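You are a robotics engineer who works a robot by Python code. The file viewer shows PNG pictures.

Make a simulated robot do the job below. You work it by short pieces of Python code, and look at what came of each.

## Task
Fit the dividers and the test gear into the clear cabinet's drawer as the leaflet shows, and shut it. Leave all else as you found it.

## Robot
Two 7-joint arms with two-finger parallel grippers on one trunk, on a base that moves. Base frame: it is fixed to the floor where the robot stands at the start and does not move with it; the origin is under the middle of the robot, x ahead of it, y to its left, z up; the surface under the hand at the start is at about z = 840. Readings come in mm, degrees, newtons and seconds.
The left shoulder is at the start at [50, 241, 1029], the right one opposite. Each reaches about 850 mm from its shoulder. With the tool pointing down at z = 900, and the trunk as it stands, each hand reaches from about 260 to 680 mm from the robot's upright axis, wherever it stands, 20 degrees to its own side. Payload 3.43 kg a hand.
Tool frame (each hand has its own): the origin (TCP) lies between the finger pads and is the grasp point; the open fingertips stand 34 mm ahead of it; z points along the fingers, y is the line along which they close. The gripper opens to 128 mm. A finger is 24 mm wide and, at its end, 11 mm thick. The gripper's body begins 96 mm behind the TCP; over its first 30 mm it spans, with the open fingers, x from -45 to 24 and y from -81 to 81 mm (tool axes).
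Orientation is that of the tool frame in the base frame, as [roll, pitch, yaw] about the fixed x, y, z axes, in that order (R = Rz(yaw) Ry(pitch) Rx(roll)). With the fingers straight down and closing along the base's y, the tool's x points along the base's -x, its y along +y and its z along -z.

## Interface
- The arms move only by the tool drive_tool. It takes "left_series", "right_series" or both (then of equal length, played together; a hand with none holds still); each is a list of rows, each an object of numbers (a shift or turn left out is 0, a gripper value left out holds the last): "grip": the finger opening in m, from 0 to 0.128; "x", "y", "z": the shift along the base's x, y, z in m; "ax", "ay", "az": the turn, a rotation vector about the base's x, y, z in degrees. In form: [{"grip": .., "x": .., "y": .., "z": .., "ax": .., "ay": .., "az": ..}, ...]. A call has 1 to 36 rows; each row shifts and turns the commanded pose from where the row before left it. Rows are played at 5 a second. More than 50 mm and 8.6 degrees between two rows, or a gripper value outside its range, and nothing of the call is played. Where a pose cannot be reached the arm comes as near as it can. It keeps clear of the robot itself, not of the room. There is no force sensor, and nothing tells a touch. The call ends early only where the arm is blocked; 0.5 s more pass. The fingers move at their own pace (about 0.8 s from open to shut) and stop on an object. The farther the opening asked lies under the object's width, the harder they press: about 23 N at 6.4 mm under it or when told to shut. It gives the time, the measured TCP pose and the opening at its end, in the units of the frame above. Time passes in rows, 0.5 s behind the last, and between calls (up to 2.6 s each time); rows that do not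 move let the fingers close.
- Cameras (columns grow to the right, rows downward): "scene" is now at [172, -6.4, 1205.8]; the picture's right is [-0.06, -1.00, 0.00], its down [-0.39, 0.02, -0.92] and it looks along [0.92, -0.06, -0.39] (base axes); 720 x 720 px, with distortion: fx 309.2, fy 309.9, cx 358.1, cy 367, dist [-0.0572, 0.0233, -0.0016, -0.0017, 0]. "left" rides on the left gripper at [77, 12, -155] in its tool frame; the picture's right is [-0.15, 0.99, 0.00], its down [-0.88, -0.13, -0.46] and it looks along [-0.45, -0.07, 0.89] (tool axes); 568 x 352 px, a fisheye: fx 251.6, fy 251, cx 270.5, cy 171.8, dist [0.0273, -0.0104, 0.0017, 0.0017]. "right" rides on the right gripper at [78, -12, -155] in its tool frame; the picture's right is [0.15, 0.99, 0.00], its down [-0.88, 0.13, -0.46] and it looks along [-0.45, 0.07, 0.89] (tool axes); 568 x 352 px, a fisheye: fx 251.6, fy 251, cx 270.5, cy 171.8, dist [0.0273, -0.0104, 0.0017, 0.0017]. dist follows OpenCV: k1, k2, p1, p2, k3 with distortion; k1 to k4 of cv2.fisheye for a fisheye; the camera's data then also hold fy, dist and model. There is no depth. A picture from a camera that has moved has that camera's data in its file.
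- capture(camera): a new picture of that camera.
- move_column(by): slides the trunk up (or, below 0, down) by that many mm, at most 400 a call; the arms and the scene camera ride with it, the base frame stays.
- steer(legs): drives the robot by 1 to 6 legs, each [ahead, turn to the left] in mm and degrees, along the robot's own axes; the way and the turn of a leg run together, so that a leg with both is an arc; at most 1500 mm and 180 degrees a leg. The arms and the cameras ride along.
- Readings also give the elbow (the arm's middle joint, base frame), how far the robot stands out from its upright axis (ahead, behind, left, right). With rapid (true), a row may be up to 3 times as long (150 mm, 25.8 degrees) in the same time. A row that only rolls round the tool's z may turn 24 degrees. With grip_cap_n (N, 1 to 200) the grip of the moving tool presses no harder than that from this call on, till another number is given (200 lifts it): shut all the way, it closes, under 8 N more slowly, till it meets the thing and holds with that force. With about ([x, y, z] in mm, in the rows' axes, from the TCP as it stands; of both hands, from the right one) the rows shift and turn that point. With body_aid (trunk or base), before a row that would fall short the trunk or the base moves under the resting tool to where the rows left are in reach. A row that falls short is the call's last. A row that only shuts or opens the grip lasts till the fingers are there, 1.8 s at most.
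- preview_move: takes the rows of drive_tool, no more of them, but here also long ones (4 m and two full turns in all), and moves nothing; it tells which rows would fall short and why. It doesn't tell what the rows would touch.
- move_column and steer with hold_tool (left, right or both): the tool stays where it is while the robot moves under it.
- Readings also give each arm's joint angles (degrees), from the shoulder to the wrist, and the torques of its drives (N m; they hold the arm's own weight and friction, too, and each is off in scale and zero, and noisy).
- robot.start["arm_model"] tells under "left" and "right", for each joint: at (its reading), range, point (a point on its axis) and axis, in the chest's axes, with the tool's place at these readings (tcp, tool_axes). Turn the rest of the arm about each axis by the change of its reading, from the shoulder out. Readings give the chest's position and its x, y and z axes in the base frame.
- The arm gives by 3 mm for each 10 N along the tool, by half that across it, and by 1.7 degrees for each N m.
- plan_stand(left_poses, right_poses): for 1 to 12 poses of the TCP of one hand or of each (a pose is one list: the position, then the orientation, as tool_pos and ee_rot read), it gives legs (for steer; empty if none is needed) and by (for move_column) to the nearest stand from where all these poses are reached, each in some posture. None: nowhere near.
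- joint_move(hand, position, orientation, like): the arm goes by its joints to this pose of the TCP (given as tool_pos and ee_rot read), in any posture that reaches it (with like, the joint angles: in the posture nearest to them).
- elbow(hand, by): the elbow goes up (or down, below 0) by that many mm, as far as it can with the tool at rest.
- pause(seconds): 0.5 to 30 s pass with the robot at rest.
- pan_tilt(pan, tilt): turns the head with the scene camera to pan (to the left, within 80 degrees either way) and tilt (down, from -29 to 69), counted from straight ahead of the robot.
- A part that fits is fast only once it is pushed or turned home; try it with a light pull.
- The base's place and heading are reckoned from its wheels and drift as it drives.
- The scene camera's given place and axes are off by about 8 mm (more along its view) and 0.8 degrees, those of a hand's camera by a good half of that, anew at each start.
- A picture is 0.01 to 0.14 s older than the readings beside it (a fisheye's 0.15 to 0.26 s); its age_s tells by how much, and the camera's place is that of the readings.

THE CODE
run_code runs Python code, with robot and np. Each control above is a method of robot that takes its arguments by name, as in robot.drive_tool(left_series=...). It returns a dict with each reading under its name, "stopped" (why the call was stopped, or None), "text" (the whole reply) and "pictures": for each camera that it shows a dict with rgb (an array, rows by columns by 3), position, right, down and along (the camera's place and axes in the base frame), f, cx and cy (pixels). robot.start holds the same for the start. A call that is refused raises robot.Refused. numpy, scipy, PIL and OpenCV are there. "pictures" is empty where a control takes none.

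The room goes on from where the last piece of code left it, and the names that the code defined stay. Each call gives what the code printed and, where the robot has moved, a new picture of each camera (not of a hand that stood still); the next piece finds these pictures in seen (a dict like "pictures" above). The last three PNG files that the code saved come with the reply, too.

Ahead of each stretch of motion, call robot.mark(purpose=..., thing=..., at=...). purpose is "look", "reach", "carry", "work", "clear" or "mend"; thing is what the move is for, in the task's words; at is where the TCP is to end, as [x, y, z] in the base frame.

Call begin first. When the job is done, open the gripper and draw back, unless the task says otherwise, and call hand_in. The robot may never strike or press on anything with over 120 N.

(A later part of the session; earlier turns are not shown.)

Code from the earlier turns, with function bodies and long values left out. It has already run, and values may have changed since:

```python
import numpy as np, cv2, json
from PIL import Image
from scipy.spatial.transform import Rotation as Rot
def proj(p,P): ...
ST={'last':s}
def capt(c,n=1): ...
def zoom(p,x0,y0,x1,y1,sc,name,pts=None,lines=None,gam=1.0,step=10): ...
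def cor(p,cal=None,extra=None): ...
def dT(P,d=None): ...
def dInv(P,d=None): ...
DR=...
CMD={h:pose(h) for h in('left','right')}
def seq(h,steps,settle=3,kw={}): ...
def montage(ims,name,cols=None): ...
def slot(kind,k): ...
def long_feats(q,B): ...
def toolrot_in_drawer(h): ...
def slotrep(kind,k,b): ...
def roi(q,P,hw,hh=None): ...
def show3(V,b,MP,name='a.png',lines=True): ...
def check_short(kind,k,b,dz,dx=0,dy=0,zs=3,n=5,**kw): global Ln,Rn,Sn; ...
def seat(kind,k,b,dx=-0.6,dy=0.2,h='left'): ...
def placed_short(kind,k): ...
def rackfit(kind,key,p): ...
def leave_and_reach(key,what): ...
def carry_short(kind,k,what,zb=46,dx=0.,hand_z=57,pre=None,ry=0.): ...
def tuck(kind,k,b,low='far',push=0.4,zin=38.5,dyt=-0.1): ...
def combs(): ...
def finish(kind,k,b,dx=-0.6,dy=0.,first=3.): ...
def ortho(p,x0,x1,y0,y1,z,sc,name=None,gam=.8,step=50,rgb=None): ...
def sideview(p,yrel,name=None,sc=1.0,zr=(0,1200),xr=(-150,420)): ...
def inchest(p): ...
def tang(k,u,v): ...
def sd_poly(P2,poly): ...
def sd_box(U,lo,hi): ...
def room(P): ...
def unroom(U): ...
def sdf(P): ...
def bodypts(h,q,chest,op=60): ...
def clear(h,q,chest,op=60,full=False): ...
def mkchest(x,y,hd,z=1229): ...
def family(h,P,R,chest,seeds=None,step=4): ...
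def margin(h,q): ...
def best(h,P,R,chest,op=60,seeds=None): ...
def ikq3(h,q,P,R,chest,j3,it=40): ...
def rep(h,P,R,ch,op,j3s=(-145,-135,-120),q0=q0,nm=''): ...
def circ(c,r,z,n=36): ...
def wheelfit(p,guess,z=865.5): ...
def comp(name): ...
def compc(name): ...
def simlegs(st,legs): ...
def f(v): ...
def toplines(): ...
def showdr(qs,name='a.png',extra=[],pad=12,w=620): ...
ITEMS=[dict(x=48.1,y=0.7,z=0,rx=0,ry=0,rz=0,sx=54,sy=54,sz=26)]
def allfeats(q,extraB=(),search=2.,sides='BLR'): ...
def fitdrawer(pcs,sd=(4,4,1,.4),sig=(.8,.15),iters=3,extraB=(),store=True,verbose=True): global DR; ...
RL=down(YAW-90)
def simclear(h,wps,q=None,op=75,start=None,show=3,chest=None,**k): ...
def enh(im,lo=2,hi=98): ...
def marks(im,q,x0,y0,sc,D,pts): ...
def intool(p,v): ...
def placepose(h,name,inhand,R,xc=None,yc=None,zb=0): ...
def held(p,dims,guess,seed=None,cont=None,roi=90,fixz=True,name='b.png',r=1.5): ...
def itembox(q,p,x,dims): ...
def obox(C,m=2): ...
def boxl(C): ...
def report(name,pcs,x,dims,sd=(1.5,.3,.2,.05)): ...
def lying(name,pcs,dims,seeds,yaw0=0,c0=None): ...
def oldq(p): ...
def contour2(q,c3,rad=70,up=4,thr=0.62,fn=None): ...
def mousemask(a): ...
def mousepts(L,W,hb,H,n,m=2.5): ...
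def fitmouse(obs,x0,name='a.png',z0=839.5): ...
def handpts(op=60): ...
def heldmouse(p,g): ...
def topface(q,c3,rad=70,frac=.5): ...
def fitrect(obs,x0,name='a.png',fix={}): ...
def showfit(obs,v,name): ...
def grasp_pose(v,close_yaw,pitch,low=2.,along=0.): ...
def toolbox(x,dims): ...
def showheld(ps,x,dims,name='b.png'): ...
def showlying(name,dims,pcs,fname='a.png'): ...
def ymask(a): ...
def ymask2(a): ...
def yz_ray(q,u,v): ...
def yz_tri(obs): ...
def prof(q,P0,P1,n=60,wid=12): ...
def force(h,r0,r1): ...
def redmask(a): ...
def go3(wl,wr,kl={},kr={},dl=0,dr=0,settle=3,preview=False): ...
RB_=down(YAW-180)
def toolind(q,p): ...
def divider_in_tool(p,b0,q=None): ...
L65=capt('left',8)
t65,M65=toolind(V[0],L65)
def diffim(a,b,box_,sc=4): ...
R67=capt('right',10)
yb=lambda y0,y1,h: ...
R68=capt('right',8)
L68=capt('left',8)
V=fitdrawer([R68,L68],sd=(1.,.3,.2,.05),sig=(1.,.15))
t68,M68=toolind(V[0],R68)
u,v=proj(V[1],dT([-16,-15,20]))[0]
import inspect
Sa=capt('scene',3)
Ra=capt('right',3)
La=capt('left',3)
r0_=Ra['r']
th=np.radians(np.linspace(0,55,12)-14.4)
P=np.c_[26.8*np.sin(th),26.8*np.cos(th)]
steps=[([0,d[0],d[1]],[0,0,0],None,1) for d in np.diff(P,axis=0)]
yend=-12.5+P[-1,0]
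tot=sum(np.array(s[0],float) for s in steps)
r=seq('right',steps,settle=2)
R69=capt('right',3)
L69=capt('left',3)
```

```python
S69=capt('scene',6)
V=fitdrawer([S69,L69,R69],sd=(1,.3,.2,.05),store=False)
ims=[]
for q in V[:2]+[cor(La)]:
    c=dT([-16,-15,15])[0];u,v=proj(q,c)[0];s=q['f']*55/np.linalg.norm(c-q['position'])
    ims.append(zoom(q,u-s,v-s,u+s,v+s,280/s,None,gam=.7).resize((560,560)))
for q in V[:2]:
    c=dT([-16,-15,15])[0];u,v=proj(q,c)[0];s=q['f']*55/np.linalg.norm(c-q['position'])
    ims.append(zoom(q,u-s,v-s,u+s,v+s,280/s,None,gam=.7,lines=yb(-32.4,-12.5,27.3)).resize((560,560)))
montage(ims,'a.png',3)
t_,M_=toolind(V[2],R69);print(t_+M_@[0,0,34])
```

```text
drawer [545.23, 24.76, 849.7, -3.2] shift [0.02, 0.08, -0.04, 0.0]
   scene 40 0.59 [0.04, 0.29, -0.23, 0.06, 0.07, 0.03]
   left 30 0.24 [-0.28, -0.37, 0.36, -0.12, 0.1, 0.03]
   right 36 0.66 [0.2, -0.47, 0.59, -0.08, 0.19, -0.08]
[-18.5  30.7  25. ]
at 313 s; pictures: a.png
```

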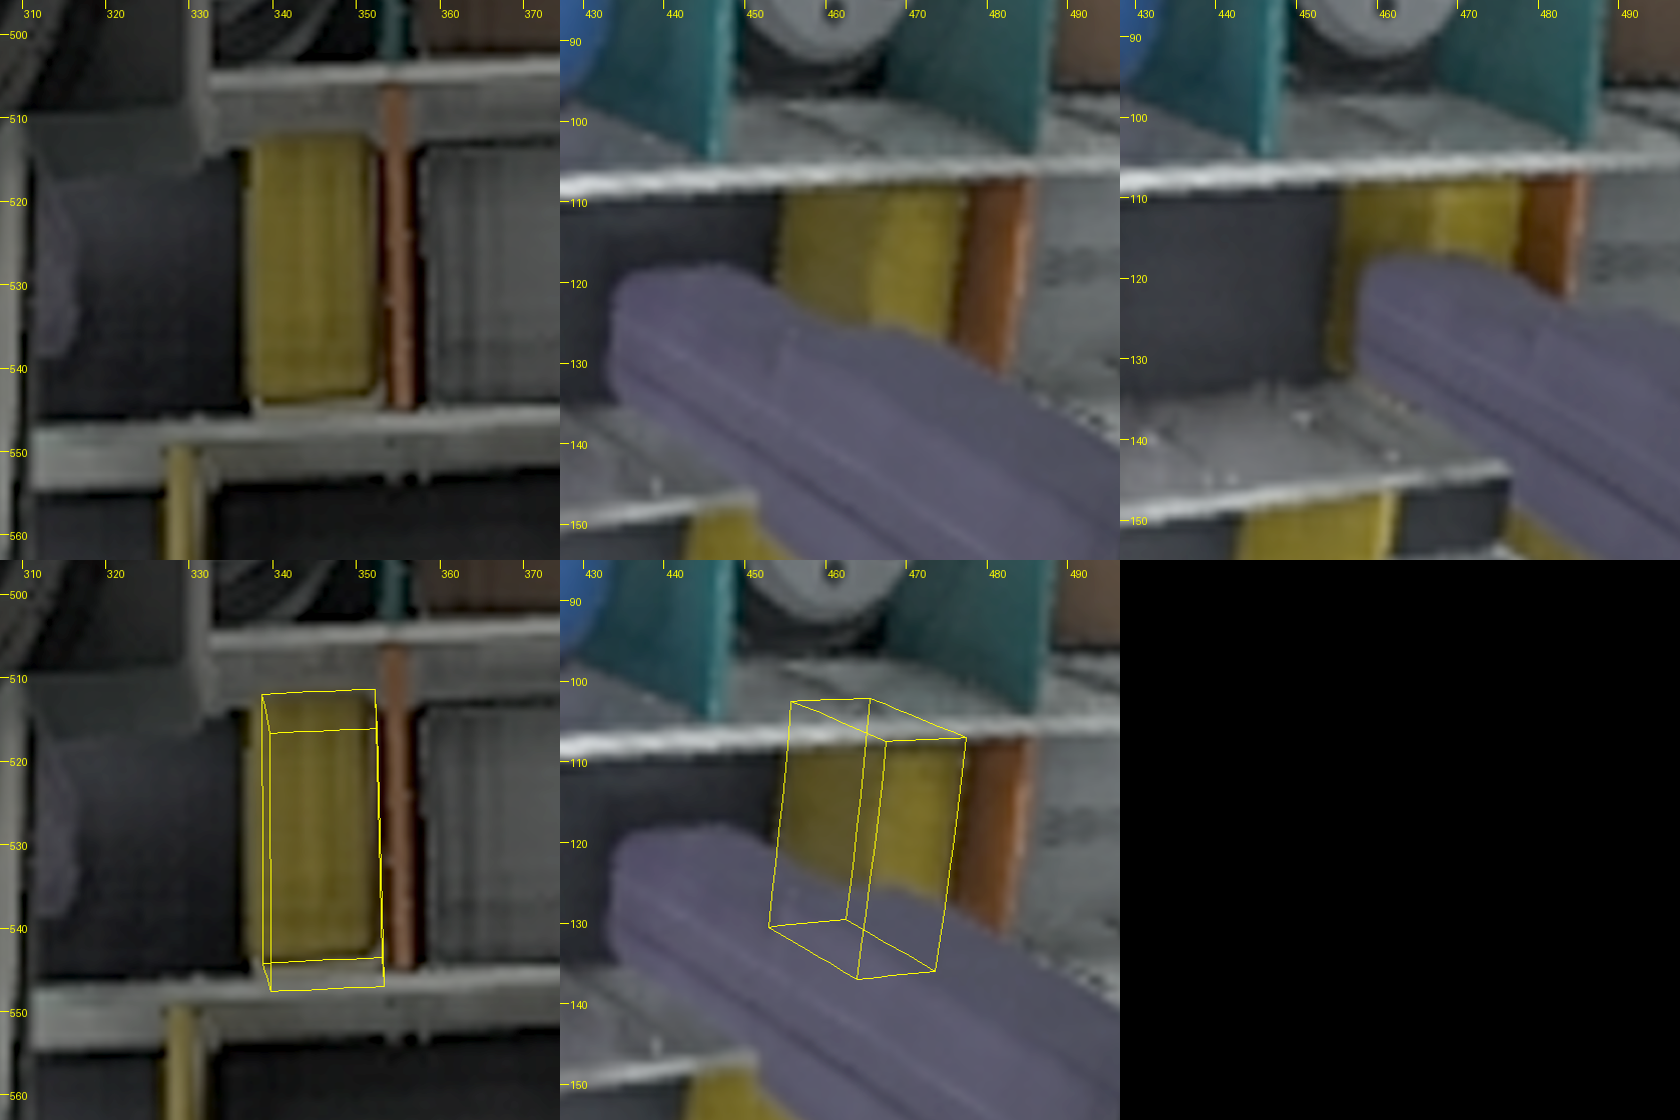

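```python
Rz_=Rot.from_euler('z',DR['yaw'],degrees=True)
zc=CMD['right'][0][2]
st=[([0.5,-8,6.5],[0,0,0],None,1),([0.3,-8,919.5-zc-6.5],[0,0,0],None,1),([0,-12,0],[0,0,0],None,1),([0,-9,0],[0,0,0],None,1),([0,-2.7,-1],[0,0,0],None,1),([0,0,-3],[0,0,0],None,2),([0,0,-3.2],[0,0,0],None,2)]
tot=sum(np.array(s[0],float) for s in st);print(tot)
robot.mark(purpose='mend',thing='yellow test gear box',at=[float(v) for v in CMD['right'][0]+Rz_.apply(tot)])
r=seq('right',st,settle=1)
R70=capt('right',3);L70=capt('left',3);S70=capt('scene',2)
print(force('right',R69['r'],R70['r']))
V=fitdrawer([S70,L70,R70],sd=(1,.3,.2,.05),store=False);t_,M_=toolind(V[2],R70);print(t_+M_@[0,0,34])
def look_y(V,lines=None):
    ims=[]
    for q in V:
        c=dT([-16,-10,15])[0];u,v=proj(q,c)[0];s=q['f']*55/np.linalg.norm(c-q['position'])
        ims.append(zoom(q,u-s,v-s,u+s,v+s,280/s,None,gam=.7,lines=lines).resize((560,560)))
    montage(ims,'a.png',3)
look_y(V)
```

```text
[  0.8 -39.7   3.4]
right cmd [529.4  16.1 912.3] read-cmd [0.8 0.8 1.5] [-0.19, 0.11, 0.63] open 0.1 elbow [637.0, -178.1, 1346.1] t 315.5
[-0.3  0.   4.5]
drawer [545.55, 24.64, 849.75, -3.19] shift [0.34, -0.03, 0.0, 0.01]
   scene 22 0.39 [-0.02, 0.36, 0.13, 0.06, 0.05, 0.05]
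   left 37 0.15 [-0.18, -0.34, 0.32, -0.12, 0.1, 0.05]
   right 46 0.56 [-0.02, 0.19, -0.52, 0.11, 0.15, -0.13]
[-16.2  -8.7  29.6]
at 316 s; pictures: scene, right, a.png
```

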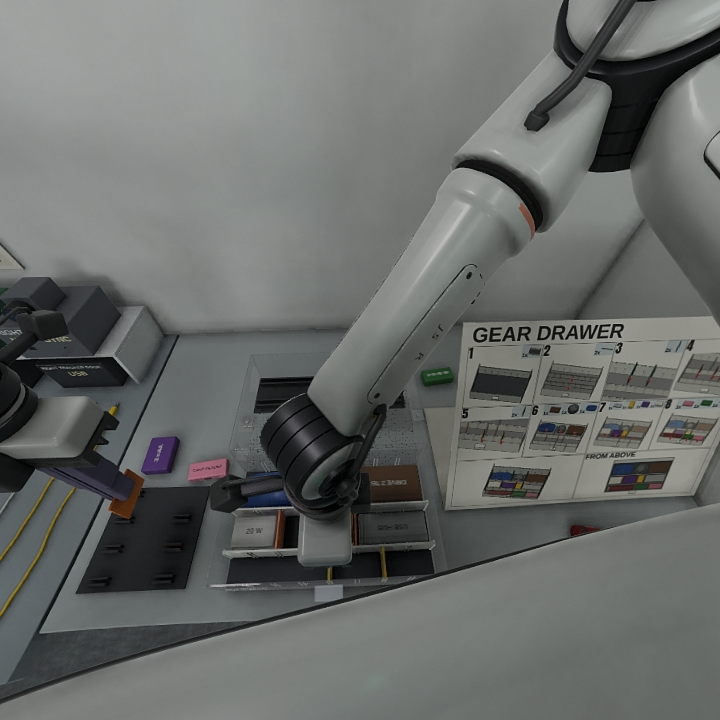

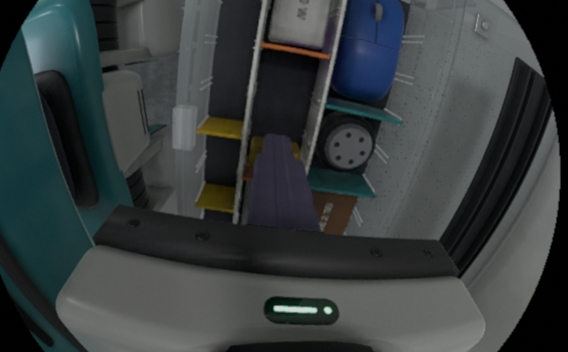

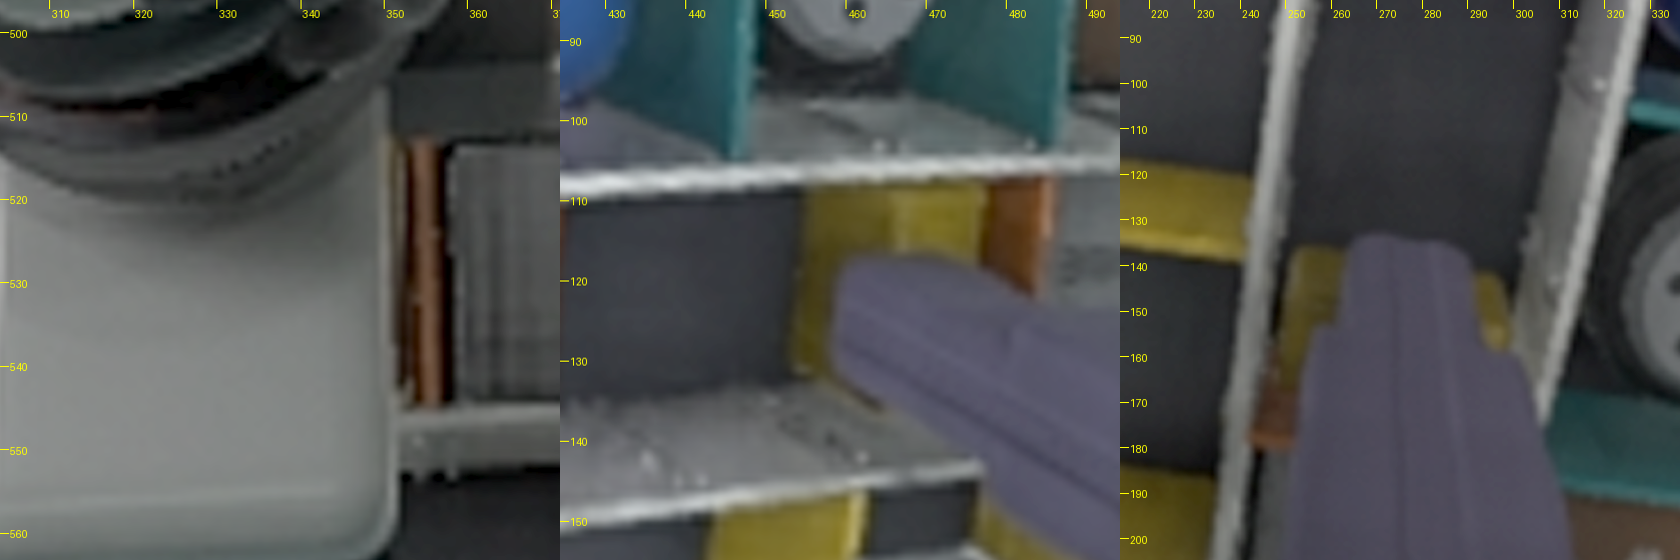

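```python
th=np.radians(np.linspace(0,28,8)-17.3); P=np.c_[25.6*np.sin(th),25.6*np.cos(th)]
st=[([0,0,-1.6],[0,0,0],None,1)]+[([0,d[0],d[1]],[0,0,0],None,1) for d in np.diff(P,axis=0)]
tot=sum(np.array(s[0],float) for s in st);print(tot)
robot.mark(purpose='mend',thing='yellow test gear box',at=[float(v) for v in CMD['right'][0]+Rz_.apply(tot)])
r=seq('right',st,settle=0)
R71=capt('right',3);L71=capt('left',3);S71=capt('scene',2)
print(force('right',R69['r'],R71['r']))
V=fitdrawer([S71,L71,R71],sd=(1,.3,.2,.05),store=False);t_,M_=toolind(V[2],R71);print(t_+M_@[0,0,34])
look_y(V)
```

```text
[ 0.  12.4 -0.9]
right cmd [530.1  28.4 911.4] read-cmd [-0.3  2.7  2.3] [-0.2, 0.01, 0.63] open 0.1 elbow [637.2, -172.3, 1342.1] t 317.6
[-0.3  0.2  8.9]
drawer [545.12, 24.59, 849.69, -3.2] shift [-0.08, -0.1, -0.05, 0.01]
   scene 25 0.39 [-0.06, 0.35, -0.03, 0.04, 0.08, 0.06]
   left 36 0.18 [-0.36, -0.44, 0.28, -0.14, 0.12, 0.04]
   right 45 0.70 [0.52, 0.78, 0.62, 0.02, 0.1, -0.11]
[-16.7   4.   30.7]
at 318 s; pictures: scene, right, a.png
```

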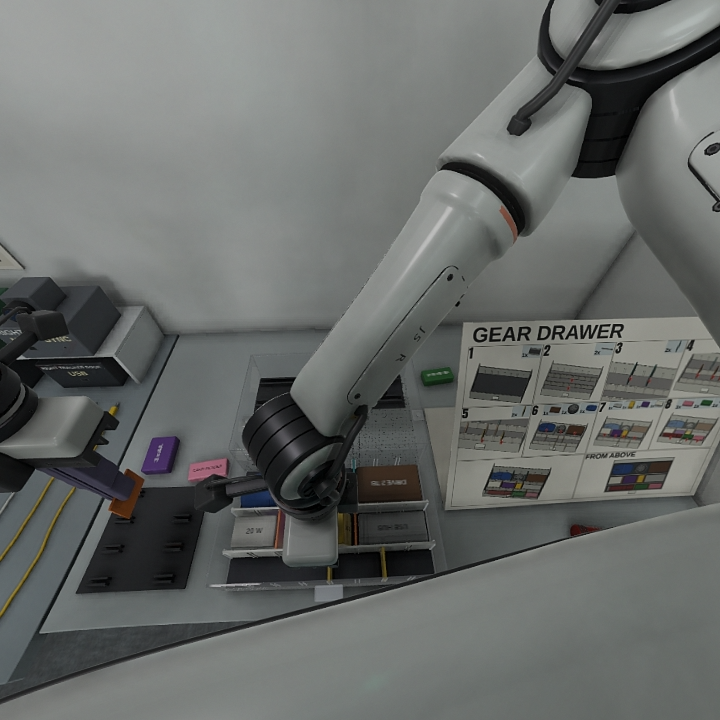

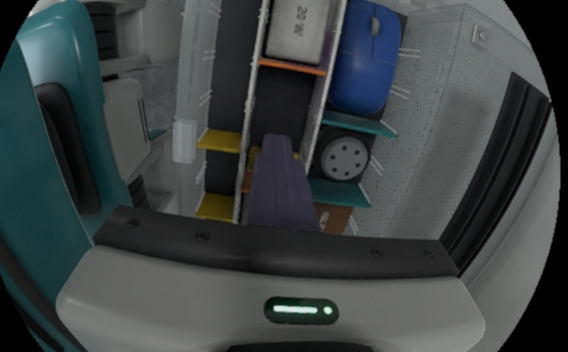

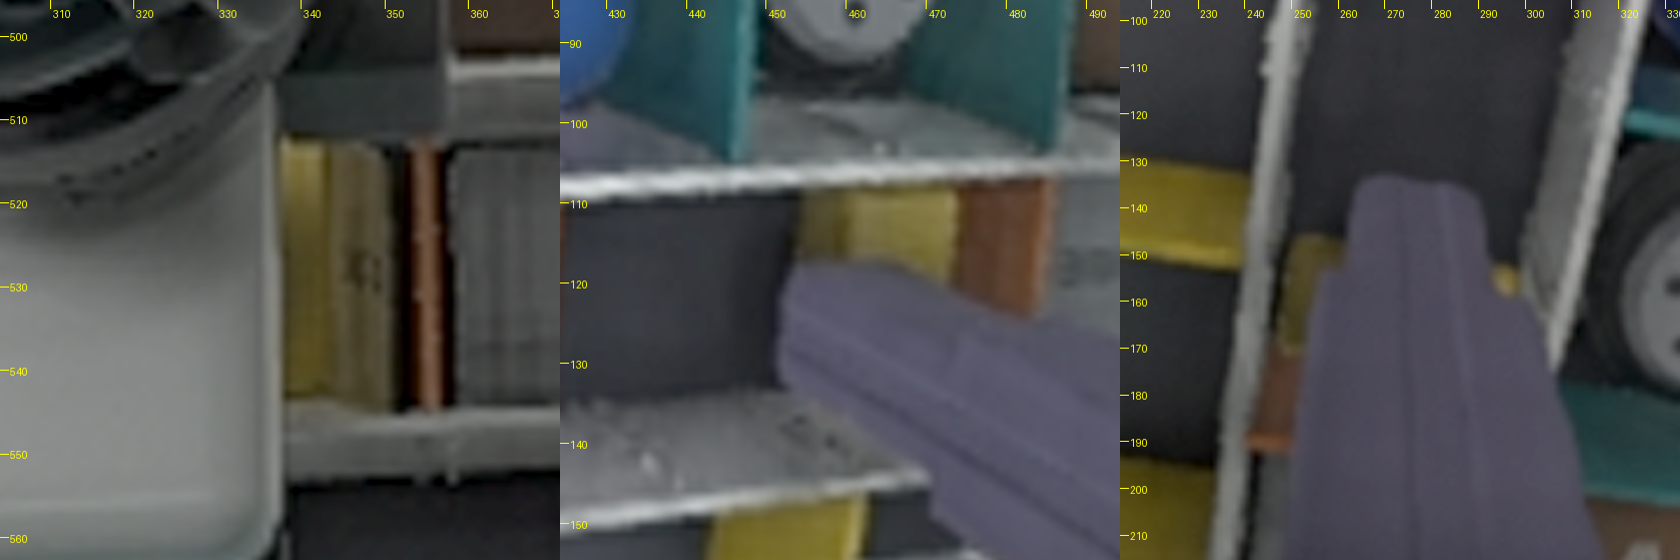

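```python
th=np.radians(np.linspace(28,60,9)-17.3); P=np.c_[25.6*np.sin(th),25.6*np.cos(th)]
st=[([0,d[0],d[1]],[0,0,0],None,1) for d in np.diff(P,axis=0)]
st+=[([0,6,-1],[0,0,0],None,2),([0,12,0],[0,0,0],None,3)]
tot=sum(np.array(s[0],float) for s in st);print(tot)
robot.mark(purpose='mend',thing='yellow test gear box',at=[float(v) for v in CMD['right'][0]+Rz_.apply(tot)])
r=seq('right',st,settle=0)
R72=capt('right',3);L72=capt('left',3);S72=capt('scene',4)
print(force('right',R69['r'],R72['r']))
V=fitdrawer([S72,L72,R72],sd=(1,.3,.2,.05),store=False);t_,M_=toolind(V[2],R72);print(t_+M_@[0,0,34])
look_y(V,yb(-10.5,16.8,20))
```

```text
[ 0.  30.6 -7.3]
right cmd [531.8  59.  904.1] read-cmd [-0.3  1.6  0.1] [-0.29, 0.12, 0.63] open 0.1 elbow [636.5, -150.6, 1328.5] t 320.5
[ 0.  -0.3  0.8]
drawer [544.99, 24.76, 849.69, -3.19] shift [-0.22, 0.06, -0.06, 0.01]
   scene 43 0.46 [-0.15, 0.27, -0.19, 0.05, 0.09, 0.02]
   left 29 0.19 [-0.46, -0.41, 0.31, -0.13, 0.13, 0.02]
   right 35 0.57 [0.73, -0.29, 0.76, -0.06, 0.13, -0.11]
[-17.5  32.   20.9]
at 320 s; pictures: scene, right, a.png
```

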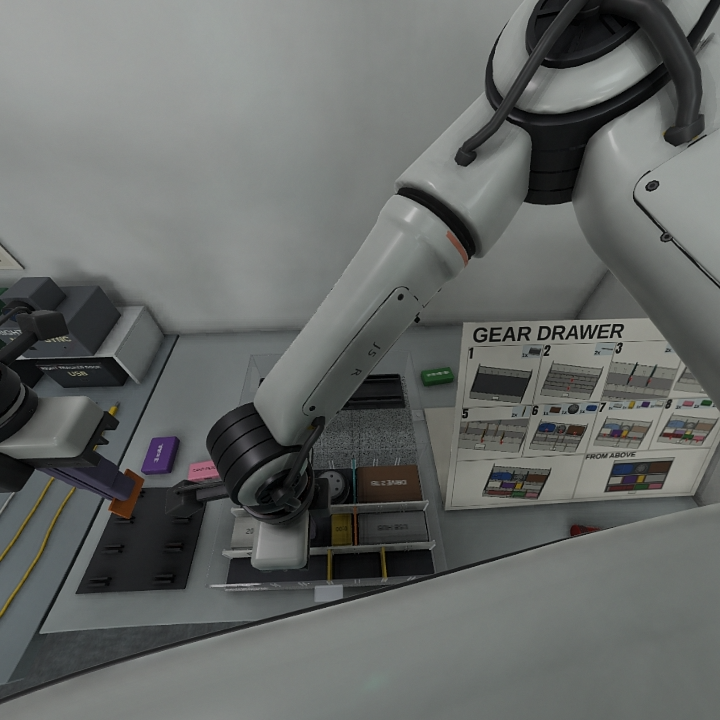

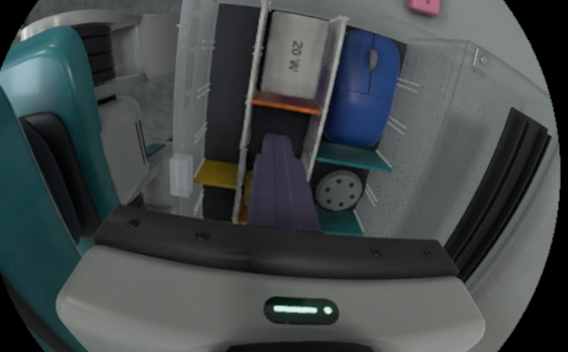

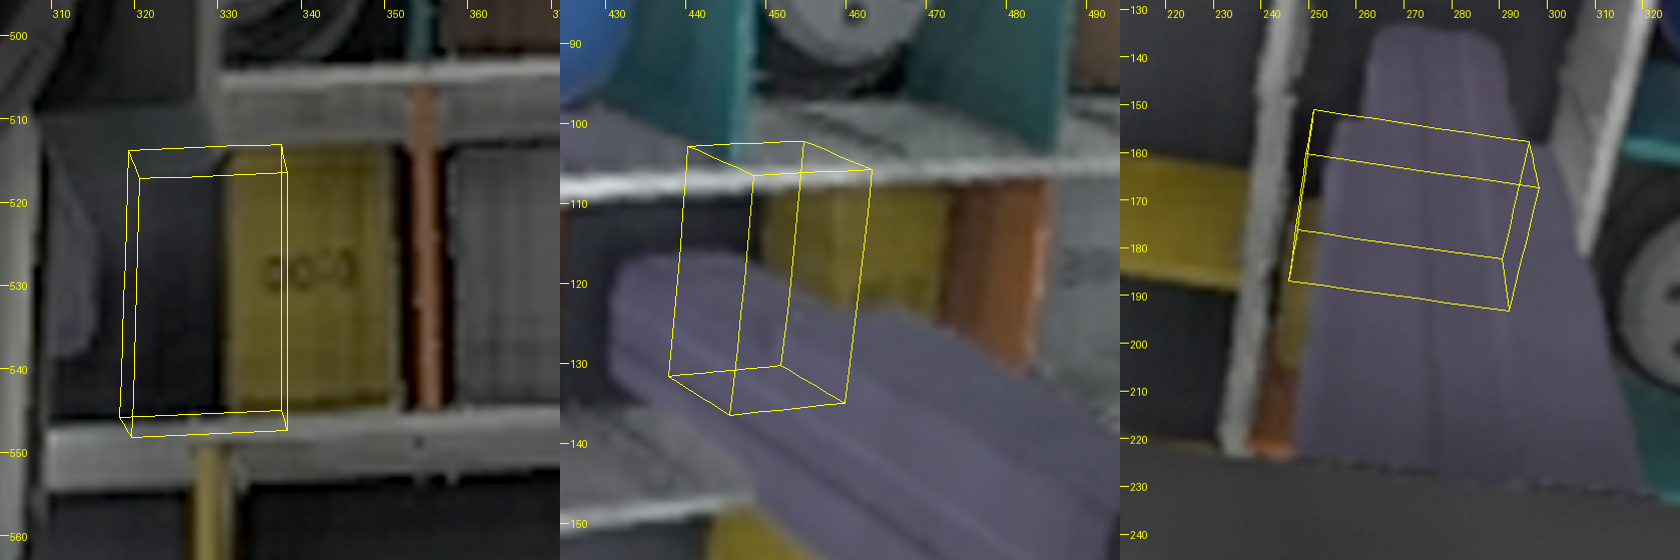

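```python
S72=capt('scene',10);L72=capt('left',8)
V=fitdrawer([S72,L72,R72],sd=(1,.3,.2,.05),store=False)
# profile across y at the top height and floor
def prof(q,x0,x1,z,ys):
    P=np.array([[x,y,z] for y in ys for x in np.linspace(x0,x1,9)]);uv=proj(q,dT(P)).astype(np.float32)
    a=cv2.remap(q['rgb'].astype(np.float32),uv[:,0].reshape(len(ys),9),uv[:,1].reshape(len(ys),9),cv2.INTER_CUBIC);return a.mean(1)
ys=np.arange(-42,8,1.)
for x0,x1 in((-34,-26),(-8,0)):
    a=prof(V[0],x0,x1,20,ys);print([(int(y),int(c[0]),int(c[1]-c[2])) for y,c in zip(ys,a)])
a=prof(V[0],-55,-47,40.5,ys);print([(int(y),int(c[0]),int(c[1]-c[2])) for y,c in zip(ys,a)])
print(dInv(V[0]['position']),dInv(V[1]['position']))
a=prof(V[1],-8,0,0,ys);print([(int(y),int(c[0]),int(c[1]-c[2])) for y,c in zip(ys,a)])
look_y(V,yb(-30,-2.7,20))
```

```text
drawer [544.99, 24.76, 849.69, -3.19] shift [-0.22, 0.06, -0.06, 0.01]
   scene 43 0.47 [-0.14, 0.28, -0.19, 0.05, 0.09, 0.0]
   left 29 0.25 [-0.47, -0.4, 0.31, -0.13, 0.13, 0.02]
   right 35 0.57 [0.73, -0.29, 0.76, -0.06, 0.13, -0.11]
[(-42, 37, 0), (-41, 36, 0), (-40, 11, 1), (-39, 2, 0), (-38, 21, 3), (-37, 58, 12), (-36, 84, 17), (-35, 72, 15), (-34, 34, 11), (-33, 9, 2), (-32, 2, 0), (-31, 15, 8), (-30, 44, 15), (-29, 55, 22), (-28, 50, 26), (-27, 51, 28), (-26, 52, 28), (-25, 49, 28), (-24, 45, 28), (-23, 46, 28), (-22, 50, 29), (-21, 53, 29), (-20, 51, 29), (-19, 50, 30), (-18, 50, 30), (-17, 51, 31), (-16, 54, 31), (-15, 57, 32), (-14, 56, 32), (-13, 57, 33), (-12, 57, 33), (-11, 57, 33), (-10, 57, 33), (-9, 57, 33), (-8, 57, 33), (-7, 57, 34), (-6, 57, 34), (-5, 57, 33), (-4, 58, 30), (-3, 58, 26), (-2, 46, 19), (-1, 25, 11), (0, 6, 3), (1, 1, 0), (2, 5, 0), (3, 6, 0), (4, 6, 0), (5, 6, 0), (6, 6, 0), (7, 6, 0)]
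[(-42, 30, 0), (-41, 36, 1), (-40, 18, 0), (-39, 4, 1), (-38, 24, 9), (-37, 60, 15), (-36, 80, 16), (-35, 67, 15), (-34, 33, 6), (-33, 4, -1), (-32, 2, 0), (-31, 9, 4), (-30, 28, 11), (-29, 47, 16), (-28, 50, 22), (-27, 47, 25), (-26, 49, 26), (-25, 43, 26), (-24, 39, 26), (-23, 42, 26), (-22, 46, 27), (-21, 49, 28), (-20, 49, 29), (-19, 48, 30), (-18, 47, 30), (-17, 49, 30), (-16, 51, 31), (-15, 54, 32), (-14, 56, 33), (-13, 56, 34), (-12, 57, 35), (-11, 57, 35), (-10, 57, 35), (-9, 58, 34), (-8, 58, 33), (-7, 58, 33), (-6, 58, 32), (-5, 58, 31), (-4, 59, 30), (-3, 59, 26), (-2, 51, 20), (-1, 38, 12), (0, 20, 5), (1, 11, 0), (2, 14, 0), (3, 15, -1), (4, 16, -1), (5, 17, -1), (6, 17, -1), (7, 18, -2)]
[(-42, 27, 1), (-41, 27, 1), (-40, 29, 1), (-39, 34, 1), (-38, 30, 1), (-37, 26, 2), (-36, 26, 1), (-35, 27, 1), (-34, 28, 1), (-33, 28, 1), (-32, 27, 2), (-31, 25, 1), (-30, 25, 1), (-29, 25, 1), (-28, 26, 1), (-27, 26, 1), (-26, 25, 1), (-25, 24, 1), (-24, 25, 1), (-23, 26, 2), (-22, 26, 1), (-21, 26, 1), (-20, 25, 1), (-19, 25, 1), (-18, 24, 1), (-17, 24, 1), (-16, 23, 2), (-15, 23, 1), (-14, 22, 1), (-13, 22, 1), (-12, 24, 1), (-11, 23, 2), (-10, 23, 2), (-9, 23, 2), (-8, 22, 2), (-7, 21, 2), (-6, 27, 2), (-5, 33, 4), (-4, 39, 7), (-3, 53, 12), (-2, 57, 21), (-1, 67, 31), (0, 81, 37), (1, 83, 35), (2, 58, 25), (3, 36, 12), (4, 33, 3), (5, 33, 1), (6, 34, 0), (7, 35, 0)]
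[[-118.8  -37.2  510. ]] [[ 88.8 240.5 302. ]]
[(-42, 66, 17), (-41, 65, 18), (-40, 64, 18), (-39, 65, 18), (-38, 67, 18), (-37, 68, 19), (-36, 69, 19), (-35, 69, 19), (-34, 71, 19), (-33, 74, 20), (-32, 77, 20), (-31, 80, 20), (-30, 83, 21), (-29, 82, 21), (-28, 81, 21), (-27, 80, 21), (-26, 81, 21), (-25, 83, 21), (-24, 86, 20), (-23, 88, 20), (-22, 90, 20), (-21, 93, 19), (-20, 94, 18), (-19, 90, 18), (-18, 86, 18), (-17, 84, 17), (-16, 84, 17), (-15, 84, 17), (-14, 84, 17), (-13, 83, 17), (-12, 81, 17), (-11, 81, 17), (-10, 81, 17), (-9, 82, 17), (-8, 82, 16), (-7, 83, 16), (-6, 83, 14), (-5, 82, 12), (-4, 77, 10), (-3, 70, 7), (-2, 63, 4), (-1, 59, 2), (0, 56, 0), (1, 56, 0), (2, 58, -1), (3, 62, -1), (4, 66, -1), (5, 68, -1), (6, 67, -1), (7, 64, -1)]
at 320 s; pictures: a.png
```

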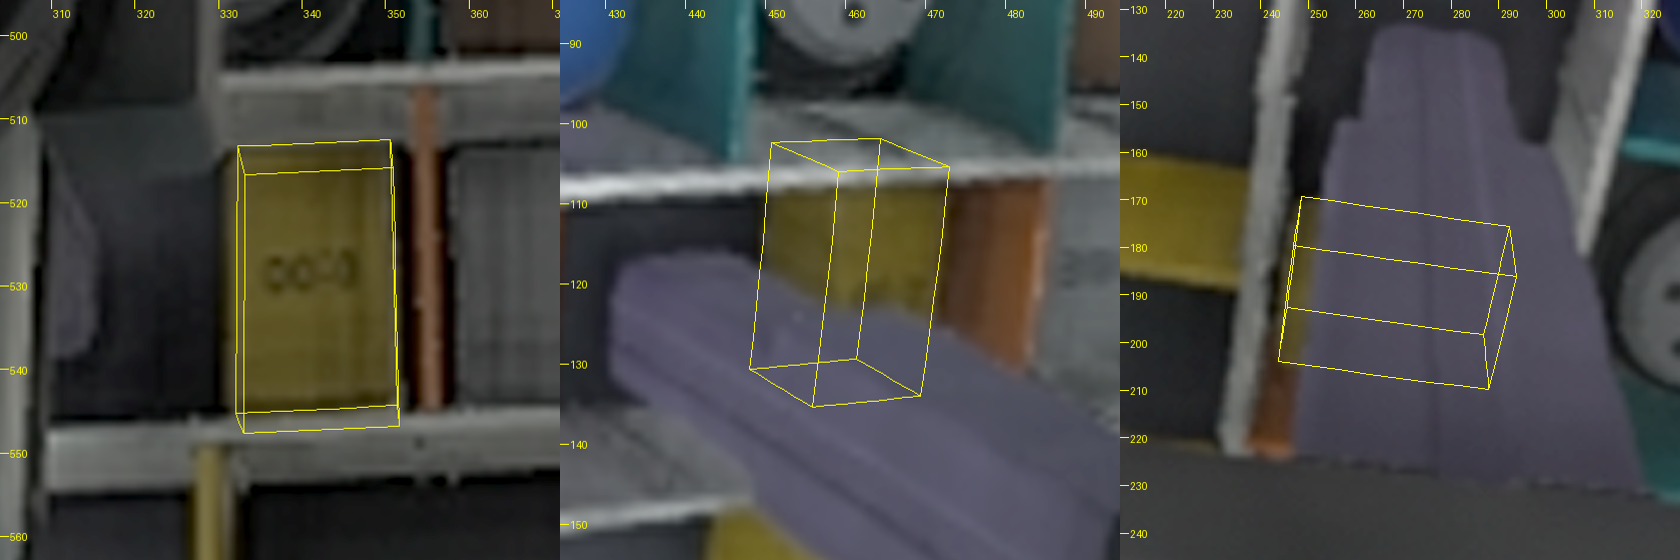

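```python
st=[([1,-6,-7],[0,0,0],None,2),([0,-9,-3],[0,0,0],None,2),([0,-6,0],[0,0,0],None,2),([0,-4.2,0],[0,0,0],None,3)]
tot=sum(np.array(s[0],float) for s in st);print(tot)
robot.mark(purpose='mend',thing='yellow test gear box',at=[float(v) for v in CMD['right'][0]+Rz_.apply(tot)])
r=seq('right',st,settle=1)
R73=capt('right',3);L73=capt('left',6);S73=capt('scene',8)
print(force('right',R69['r'],R73['r']))
V=fitdrawer([S73,L73,R73],sd=(1,.3,.2,.05),store=False);t_,M_=toolind(V[2],R73);print(t_+M_@[0,0,34])
a=prof(V[0],-34,-26,20,ys[:22]);print([(int(y),int(c[0]),int(c[1]-c[2])) for y,c in zip(ys,a)])
look_y(V,yb(-32,-4.5,20))
```

```text
[  1.  -25.2 -10. ]
right cmd [531.4  33.8 894.1] read-cmd [-0.9  1.7  0.2] [-0.19, 0.11, 0.63] open 0.1 elbow [641.6, -162.9, 1328.4] t 323.1
[ 0.2  0.5 -1. ]
drawer [544.65, 24.82, 849.67, -3.19] shift [-0.56, 0.1, -0.07, 0.01]
   scene 25 0.34 [-0.24, 0.38, -0.11, 0.05, 0.11, 0.07]
   left 33 0.18 [-0.52, -0.34, 0.38, -0.13, 0.15, 0.0]
   right 39 0.71 [1.08, -0.79, 0.82, -0.11, 0.09, -0.11]
[-16.5   9.1  10. ]
[(-42, 32, 0), (-41, 37, 0), (-40, 16, 1), (-39, 2, 1), (-38, 15, 2), (-37, 50, 11), (-36, 80, 16), (-35, 76, 15), (-34, 40, 13), (-33, 8, 3), (-32, 14, 1), (-31, 51, 12), (-30, 46, 18), (-29, 38, 21), (-28, 44, 22), (-27, 44, 23), (-26, 45, 24), (-25, 44, 23), (-24, 40, 23), (-23, 39, 23), (-22, 42, 23), (-21, 45, 23)]
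at 323 s; pictures: scene, right, a.png
```

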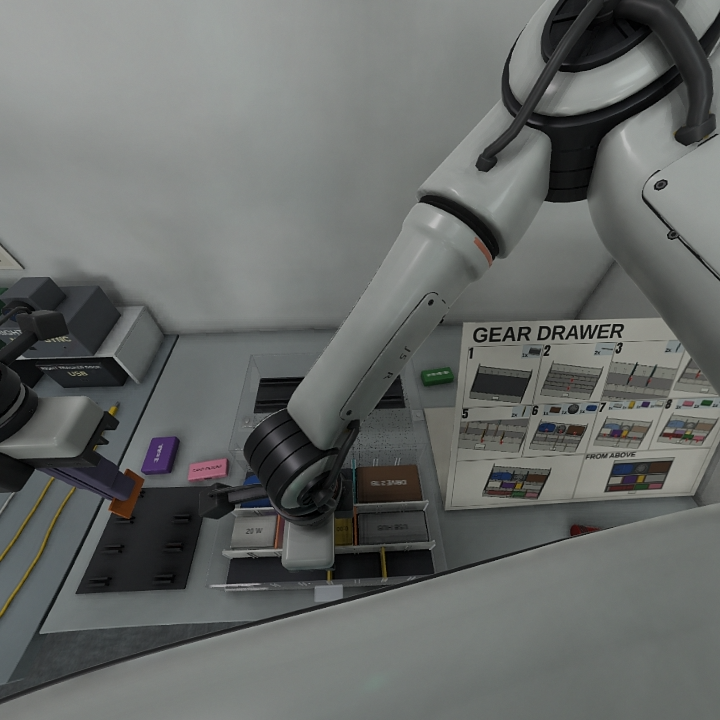

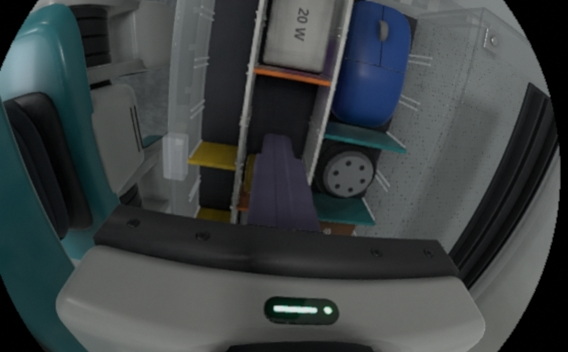

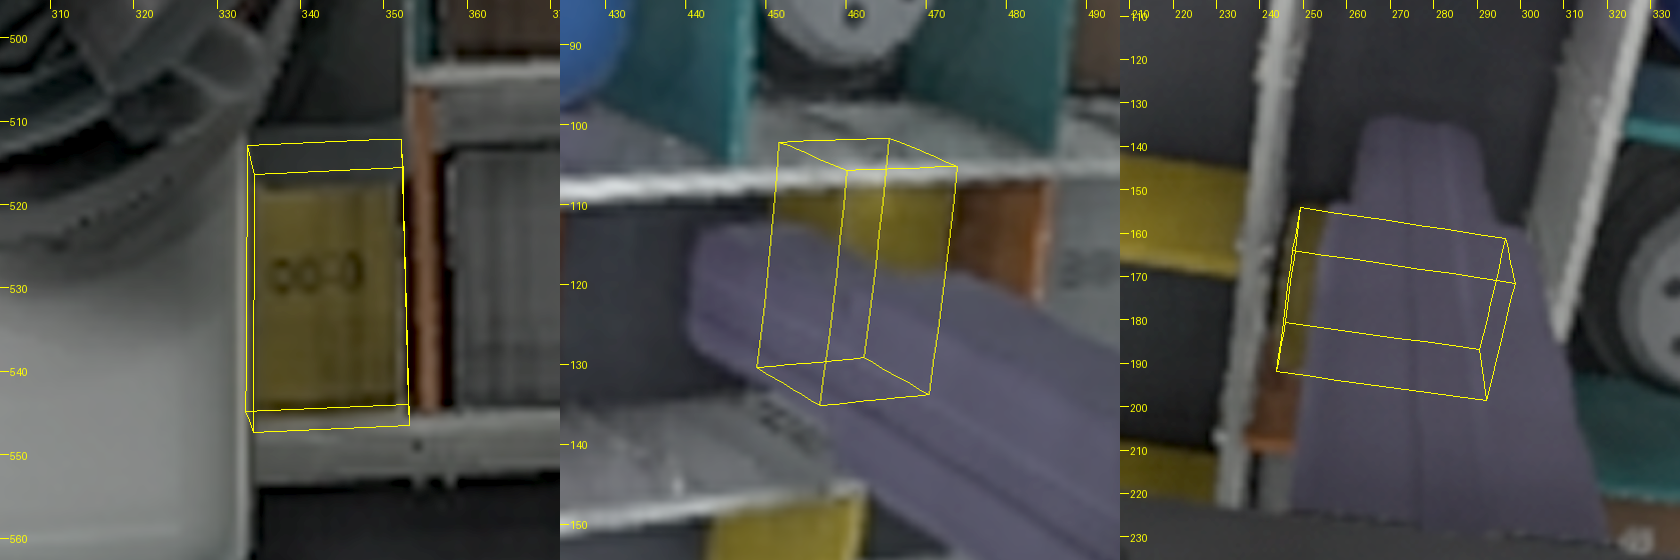

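```python
GRN=dict(x=805.6,y=-208.5,H=18.5)
Pg,Rg=grasp_pose(GRN,-85.7,0,low=2.5);print(Pg)
p0=CMD['right'][0]
wr=[(p0+[0,2,60],RL,None),([545,20,990],RL,None),([720,-30,1015],RL,20),([795,-130,1005],Rg,46),(Pg+[0,0,75],Rg,46),(Pg,Rg,46)]
try:
    q=simclear('right',wr,op=46)
except Exception as e: print(e)
print(ST['last']['right_joint angles'])
```

```text
[ 805.6 -208.5  876. ]
   0 [531  34 914] [ 114   -2 -122  122  -85   50   35] el [ 638 -172 1340] err 0.0
   3 [580  10 995] [ 121   12 -116  122  -71   60   18] el [ 628 -249 1376] err 0.0
   6 [ 694  -23 1011] [ 118   21 -119  106  -68   67   -6] el [ 632 -297 1356] err 0.0
   9 [ 776 -104 1007] [ 115   31 -121   96  -70   71  -30] el [ 625 -349 1332] err 0.0
   12 [ 804 -198  952] [ 110   41 -126   92  -75   68  -44] el [ 610 -399 1298] err 0.0
   15 [ 806 -208  876] [ 101   40 -129   89  -79   59  -45] el [ 622 -393 1262] err 0.0
16 rows, err 0.0 {'a:leaflet': (25, 'fore', 15), 'h:leaflet': (15, 'body', 9), 'h:cab': (25, 'finger', 11)}
[111.2, -4.1, -124.9, 120.9, -88.0, 48.7, 36.9]
at 323 s; pictures: none, as the robot has not moved
```

```python
wr=[(p0+[0,0,60],RL,None),([545,22,992],RL,None),([730,-10,1015],RL,20),([808,-90,1010],Rg,46),(Pg+[0,3,80],Rg,46)]
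q=simclear('right',wr,op=46,show=0)
Pd=np.array([528.9,25.1,914.2])
wl=[([545,130,1003],RB_,None),(Pd+[0,8,75],RB_,None),(Pd+[0,0,48],RB_,None)]
q=simclear('left',wl,op=10,show=0,v=30)
go3(wl,wr,kl=dict(v=30),dl=5,preview=True)
```

```text
14 rows, err 0.0 {'a:leaflet': (62, 'wrist', 13), 'h:leaflet': (28, 'body', 13), 'h:cab': (19, 'finger', 11)}
11 rows, err 0.0 {}
19 rows; hands apart (64, 0, 'body', 'cam') [ 101.    8. -104.  125.   92.  -74.  -75.] [ 110.   43. -126.   92.  -75.   68.  -45.]
every row is in reach
at 323 s; pictures: scene
```

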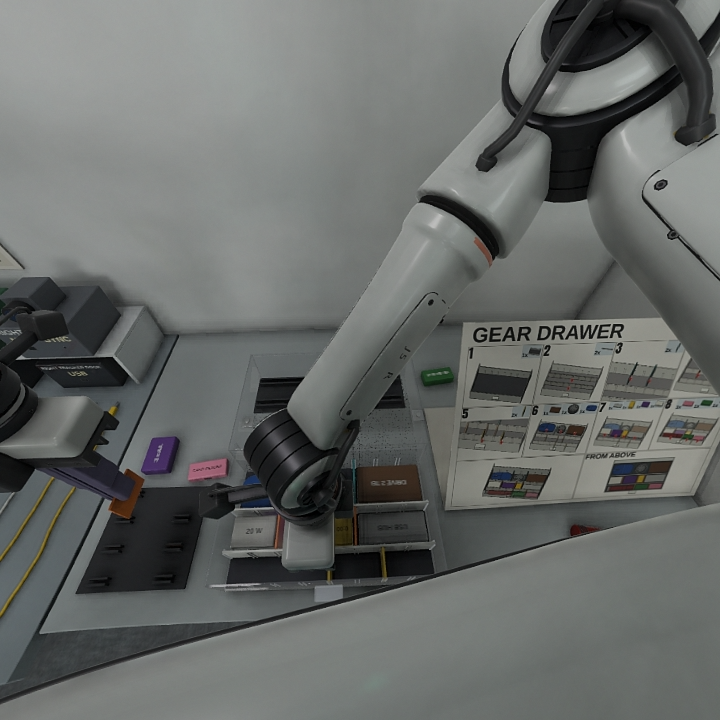

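```python
robot.mark(purpose='mend',thing='yellow test gear box',at=[float(v) for v in CMD['right'][0]+[0,-2,0]])
r=seq('right',[([0,-2.0,0],[0,0,0],None,2)],settle=0)
p0=CMD['right'][0]
wr=[(p0+[0,7,8],RL,None),(p0+[1,7,60],RL,None),([545,25,992],RL,None),([730,-10,1015],RL,20),([810,-95,1010],Rg,46),([809,-175,1000],Rg,46),(Pg+[2,3,80],Rg,46)]
robot.mark(purpose='mend',thing='orange divider',at=[float(v) for v in Pd+[0,0,48]])
r=go3(wl,wr,kl=dict(v=30),dl=6)
L74=capt('left',5);R74=capt('right',5);S74=capt('scene',5)
V=fitdrawer([L74,S74],sd=(1.5,.3,.2,.05),sig=(1.,.15))
ITEMS[4].update(x=-17.5,y=-18.5,sy=28,sz=20)
Image.fromarray(L74['rgb']).resize((1136,704)).save('b.png');Image.fromarray(R74['rgb']).resize((1136,704)).save('c.png')
```

```text
right cmd [531.3  31.8 894.1] read-cmd [-1.5  0.2 -0.8] [-0.19, 0.11, 0.63] open 0.1 elbow [639.8, -162.4, 1331.0] t 323.7
left cmd [528.9  25.1 962.2] read-cmd [ 0.5 -1.5 -0.4] [0.11, 0.09, -0.17] open 2.0 elbow [600.0, 305.0, 1281.2] t 327.8
right cmd [ 807.6 -205.5  956. ] read-cmd [-1.2 -2.5 -2.2] [-0.31, 0.08, 0.5] open 45.7 elbow [607.7, -403.2, 1293.4] t 327.8
drawer [545.48, 24.58, 849.71, -3.21] shift [0.27, -0.09, -0.03, -0.01]
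   left 57 0.37 [0.02, 0.74, 0.96, 0.02, 0.06, 0.04]
   scene 36 0.29 [-0.08, 0.23, -0.17, 0.05, 0.05, 0.01]
at 328 s; pictures: scene, right, left, b.png, c.png
```

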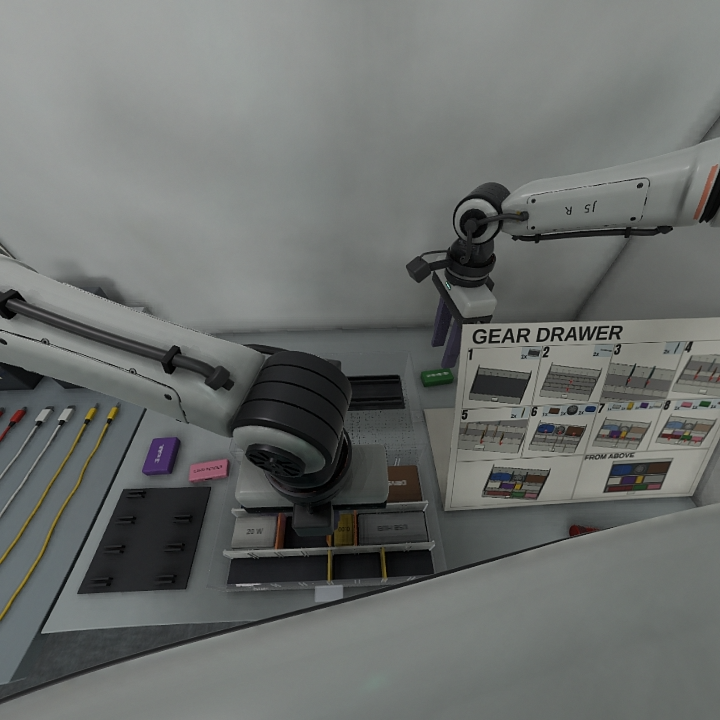

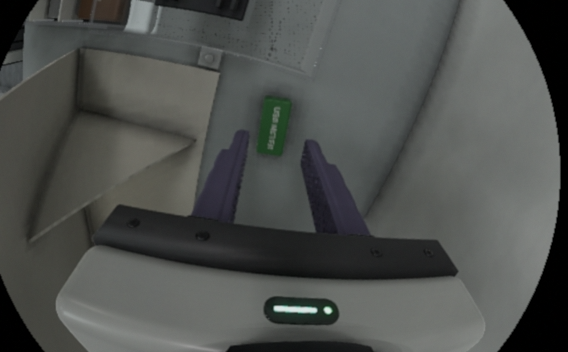

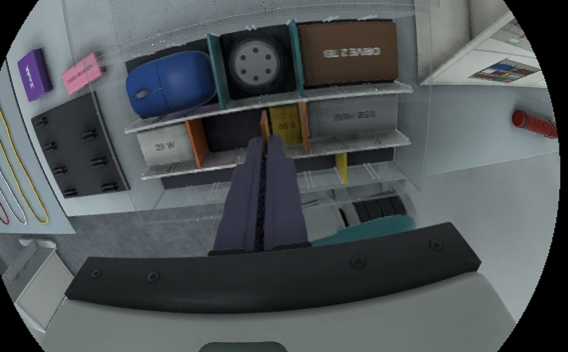

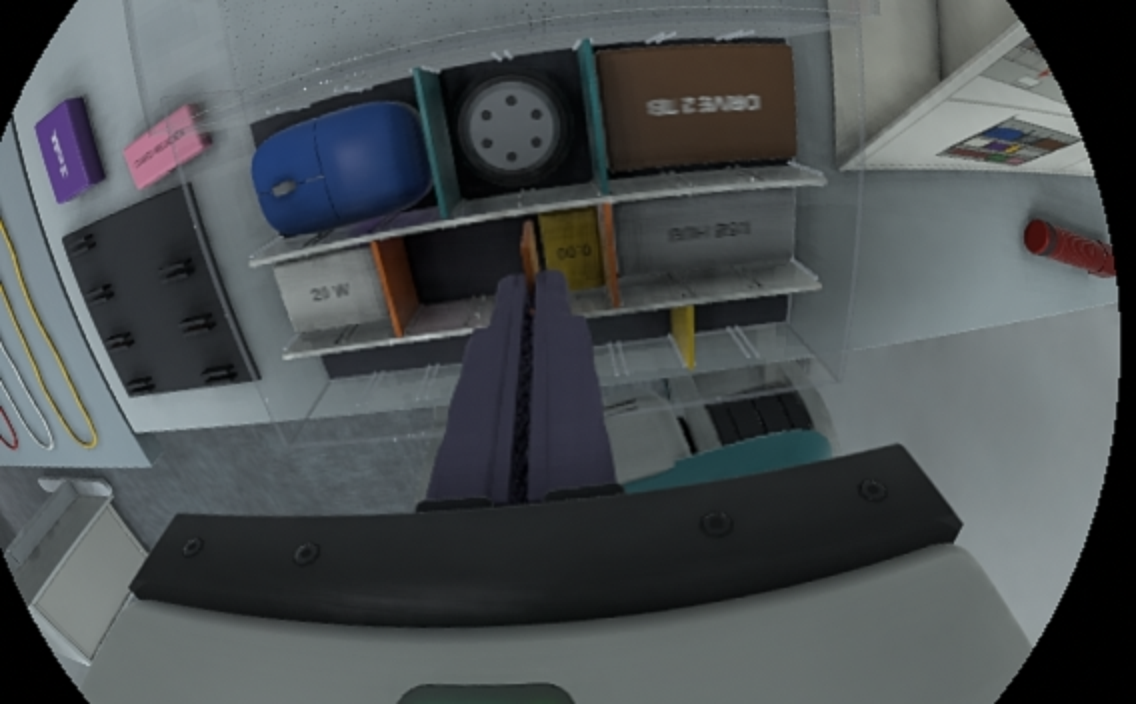

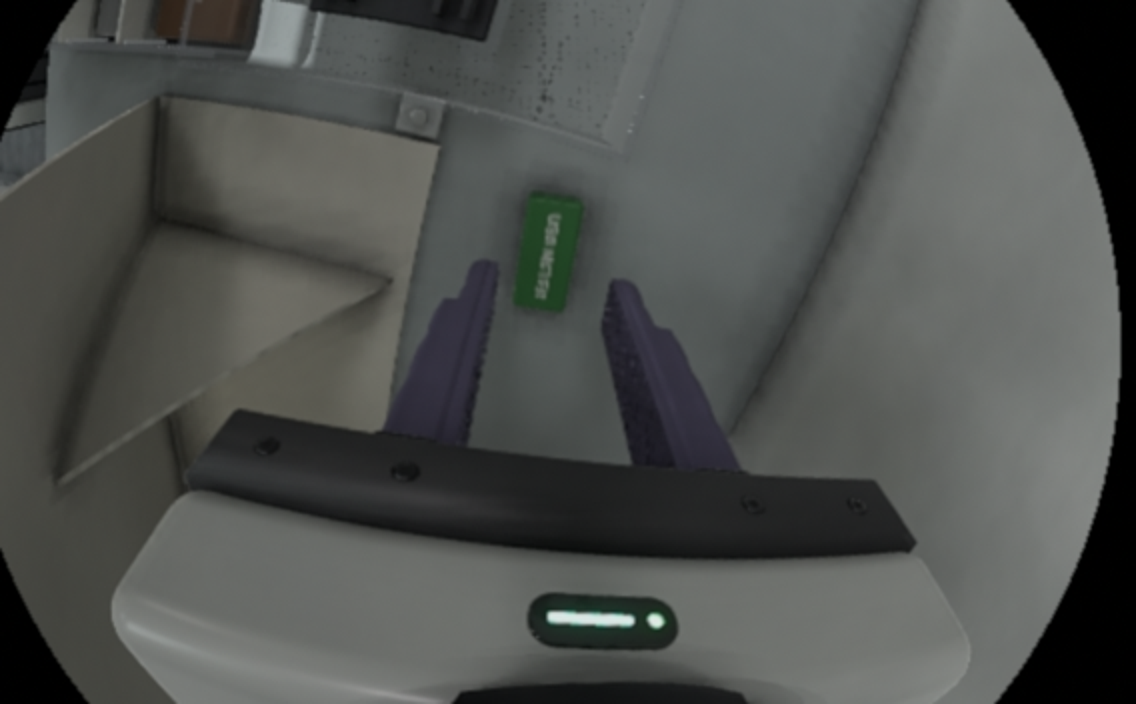

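```python
np.set_printoptions(precision=2,suppress=True)
def lpose(L,dr=None):
    global DR
    D0=dict(DR)
    if dr is not None: DR=dict(DR,**dr)
    q=fitdrawer([L],sd=(.01,.01,.01,.001),sig=(1.5,.15),store=False)[0];t,M=toolind(q,L);DR=D0
    return t,M,q
t74,M74,q74=lpose(L74)
print(t65,t74, Rot.from_matrix(M74@M65.T).as_rotvec(degrees=True))
b65=t65+M65@[0,0,65.2];b74=t74+M74@[0,0,65.2];print('bottom',b65,b74,b74-b65)
print(L65['r']['left_tool_pos'],L74['r']['left_tool_pos'],L65['r']['left_ee_rot'],L74['r']['left_ee_rot'])
ims=[zoom(p_,235,95,295,175,8,None,gam=.7) for p_ in(L65,La,L74)];montage(ims,'a.png',3)
```

```text
drawer [545.48, 24.58, 849.71, -3.21] shift [0.0, -0.0, -0.0, -0.0]
   left 57 0.36 [0.0, 0.84, 1.05, -0.0, 0.06, 0.04]
[-15.31  -0.51  65.17] [-15.97  -1.43 112.7 ] [ 0.09  0.02 -0.03]
bottom [-15.31  -0.46  -0.03] [-16.    -1.28  47.5 ] [-0.69 -0.82 47.53]
[529.4, 25.0, 914.2] [529.4, 23.6, 961.8] [-179.9, 0.1, -3.4] [-179.9, 0.1, -3.4]
at 328 s; pictures: a.png
```

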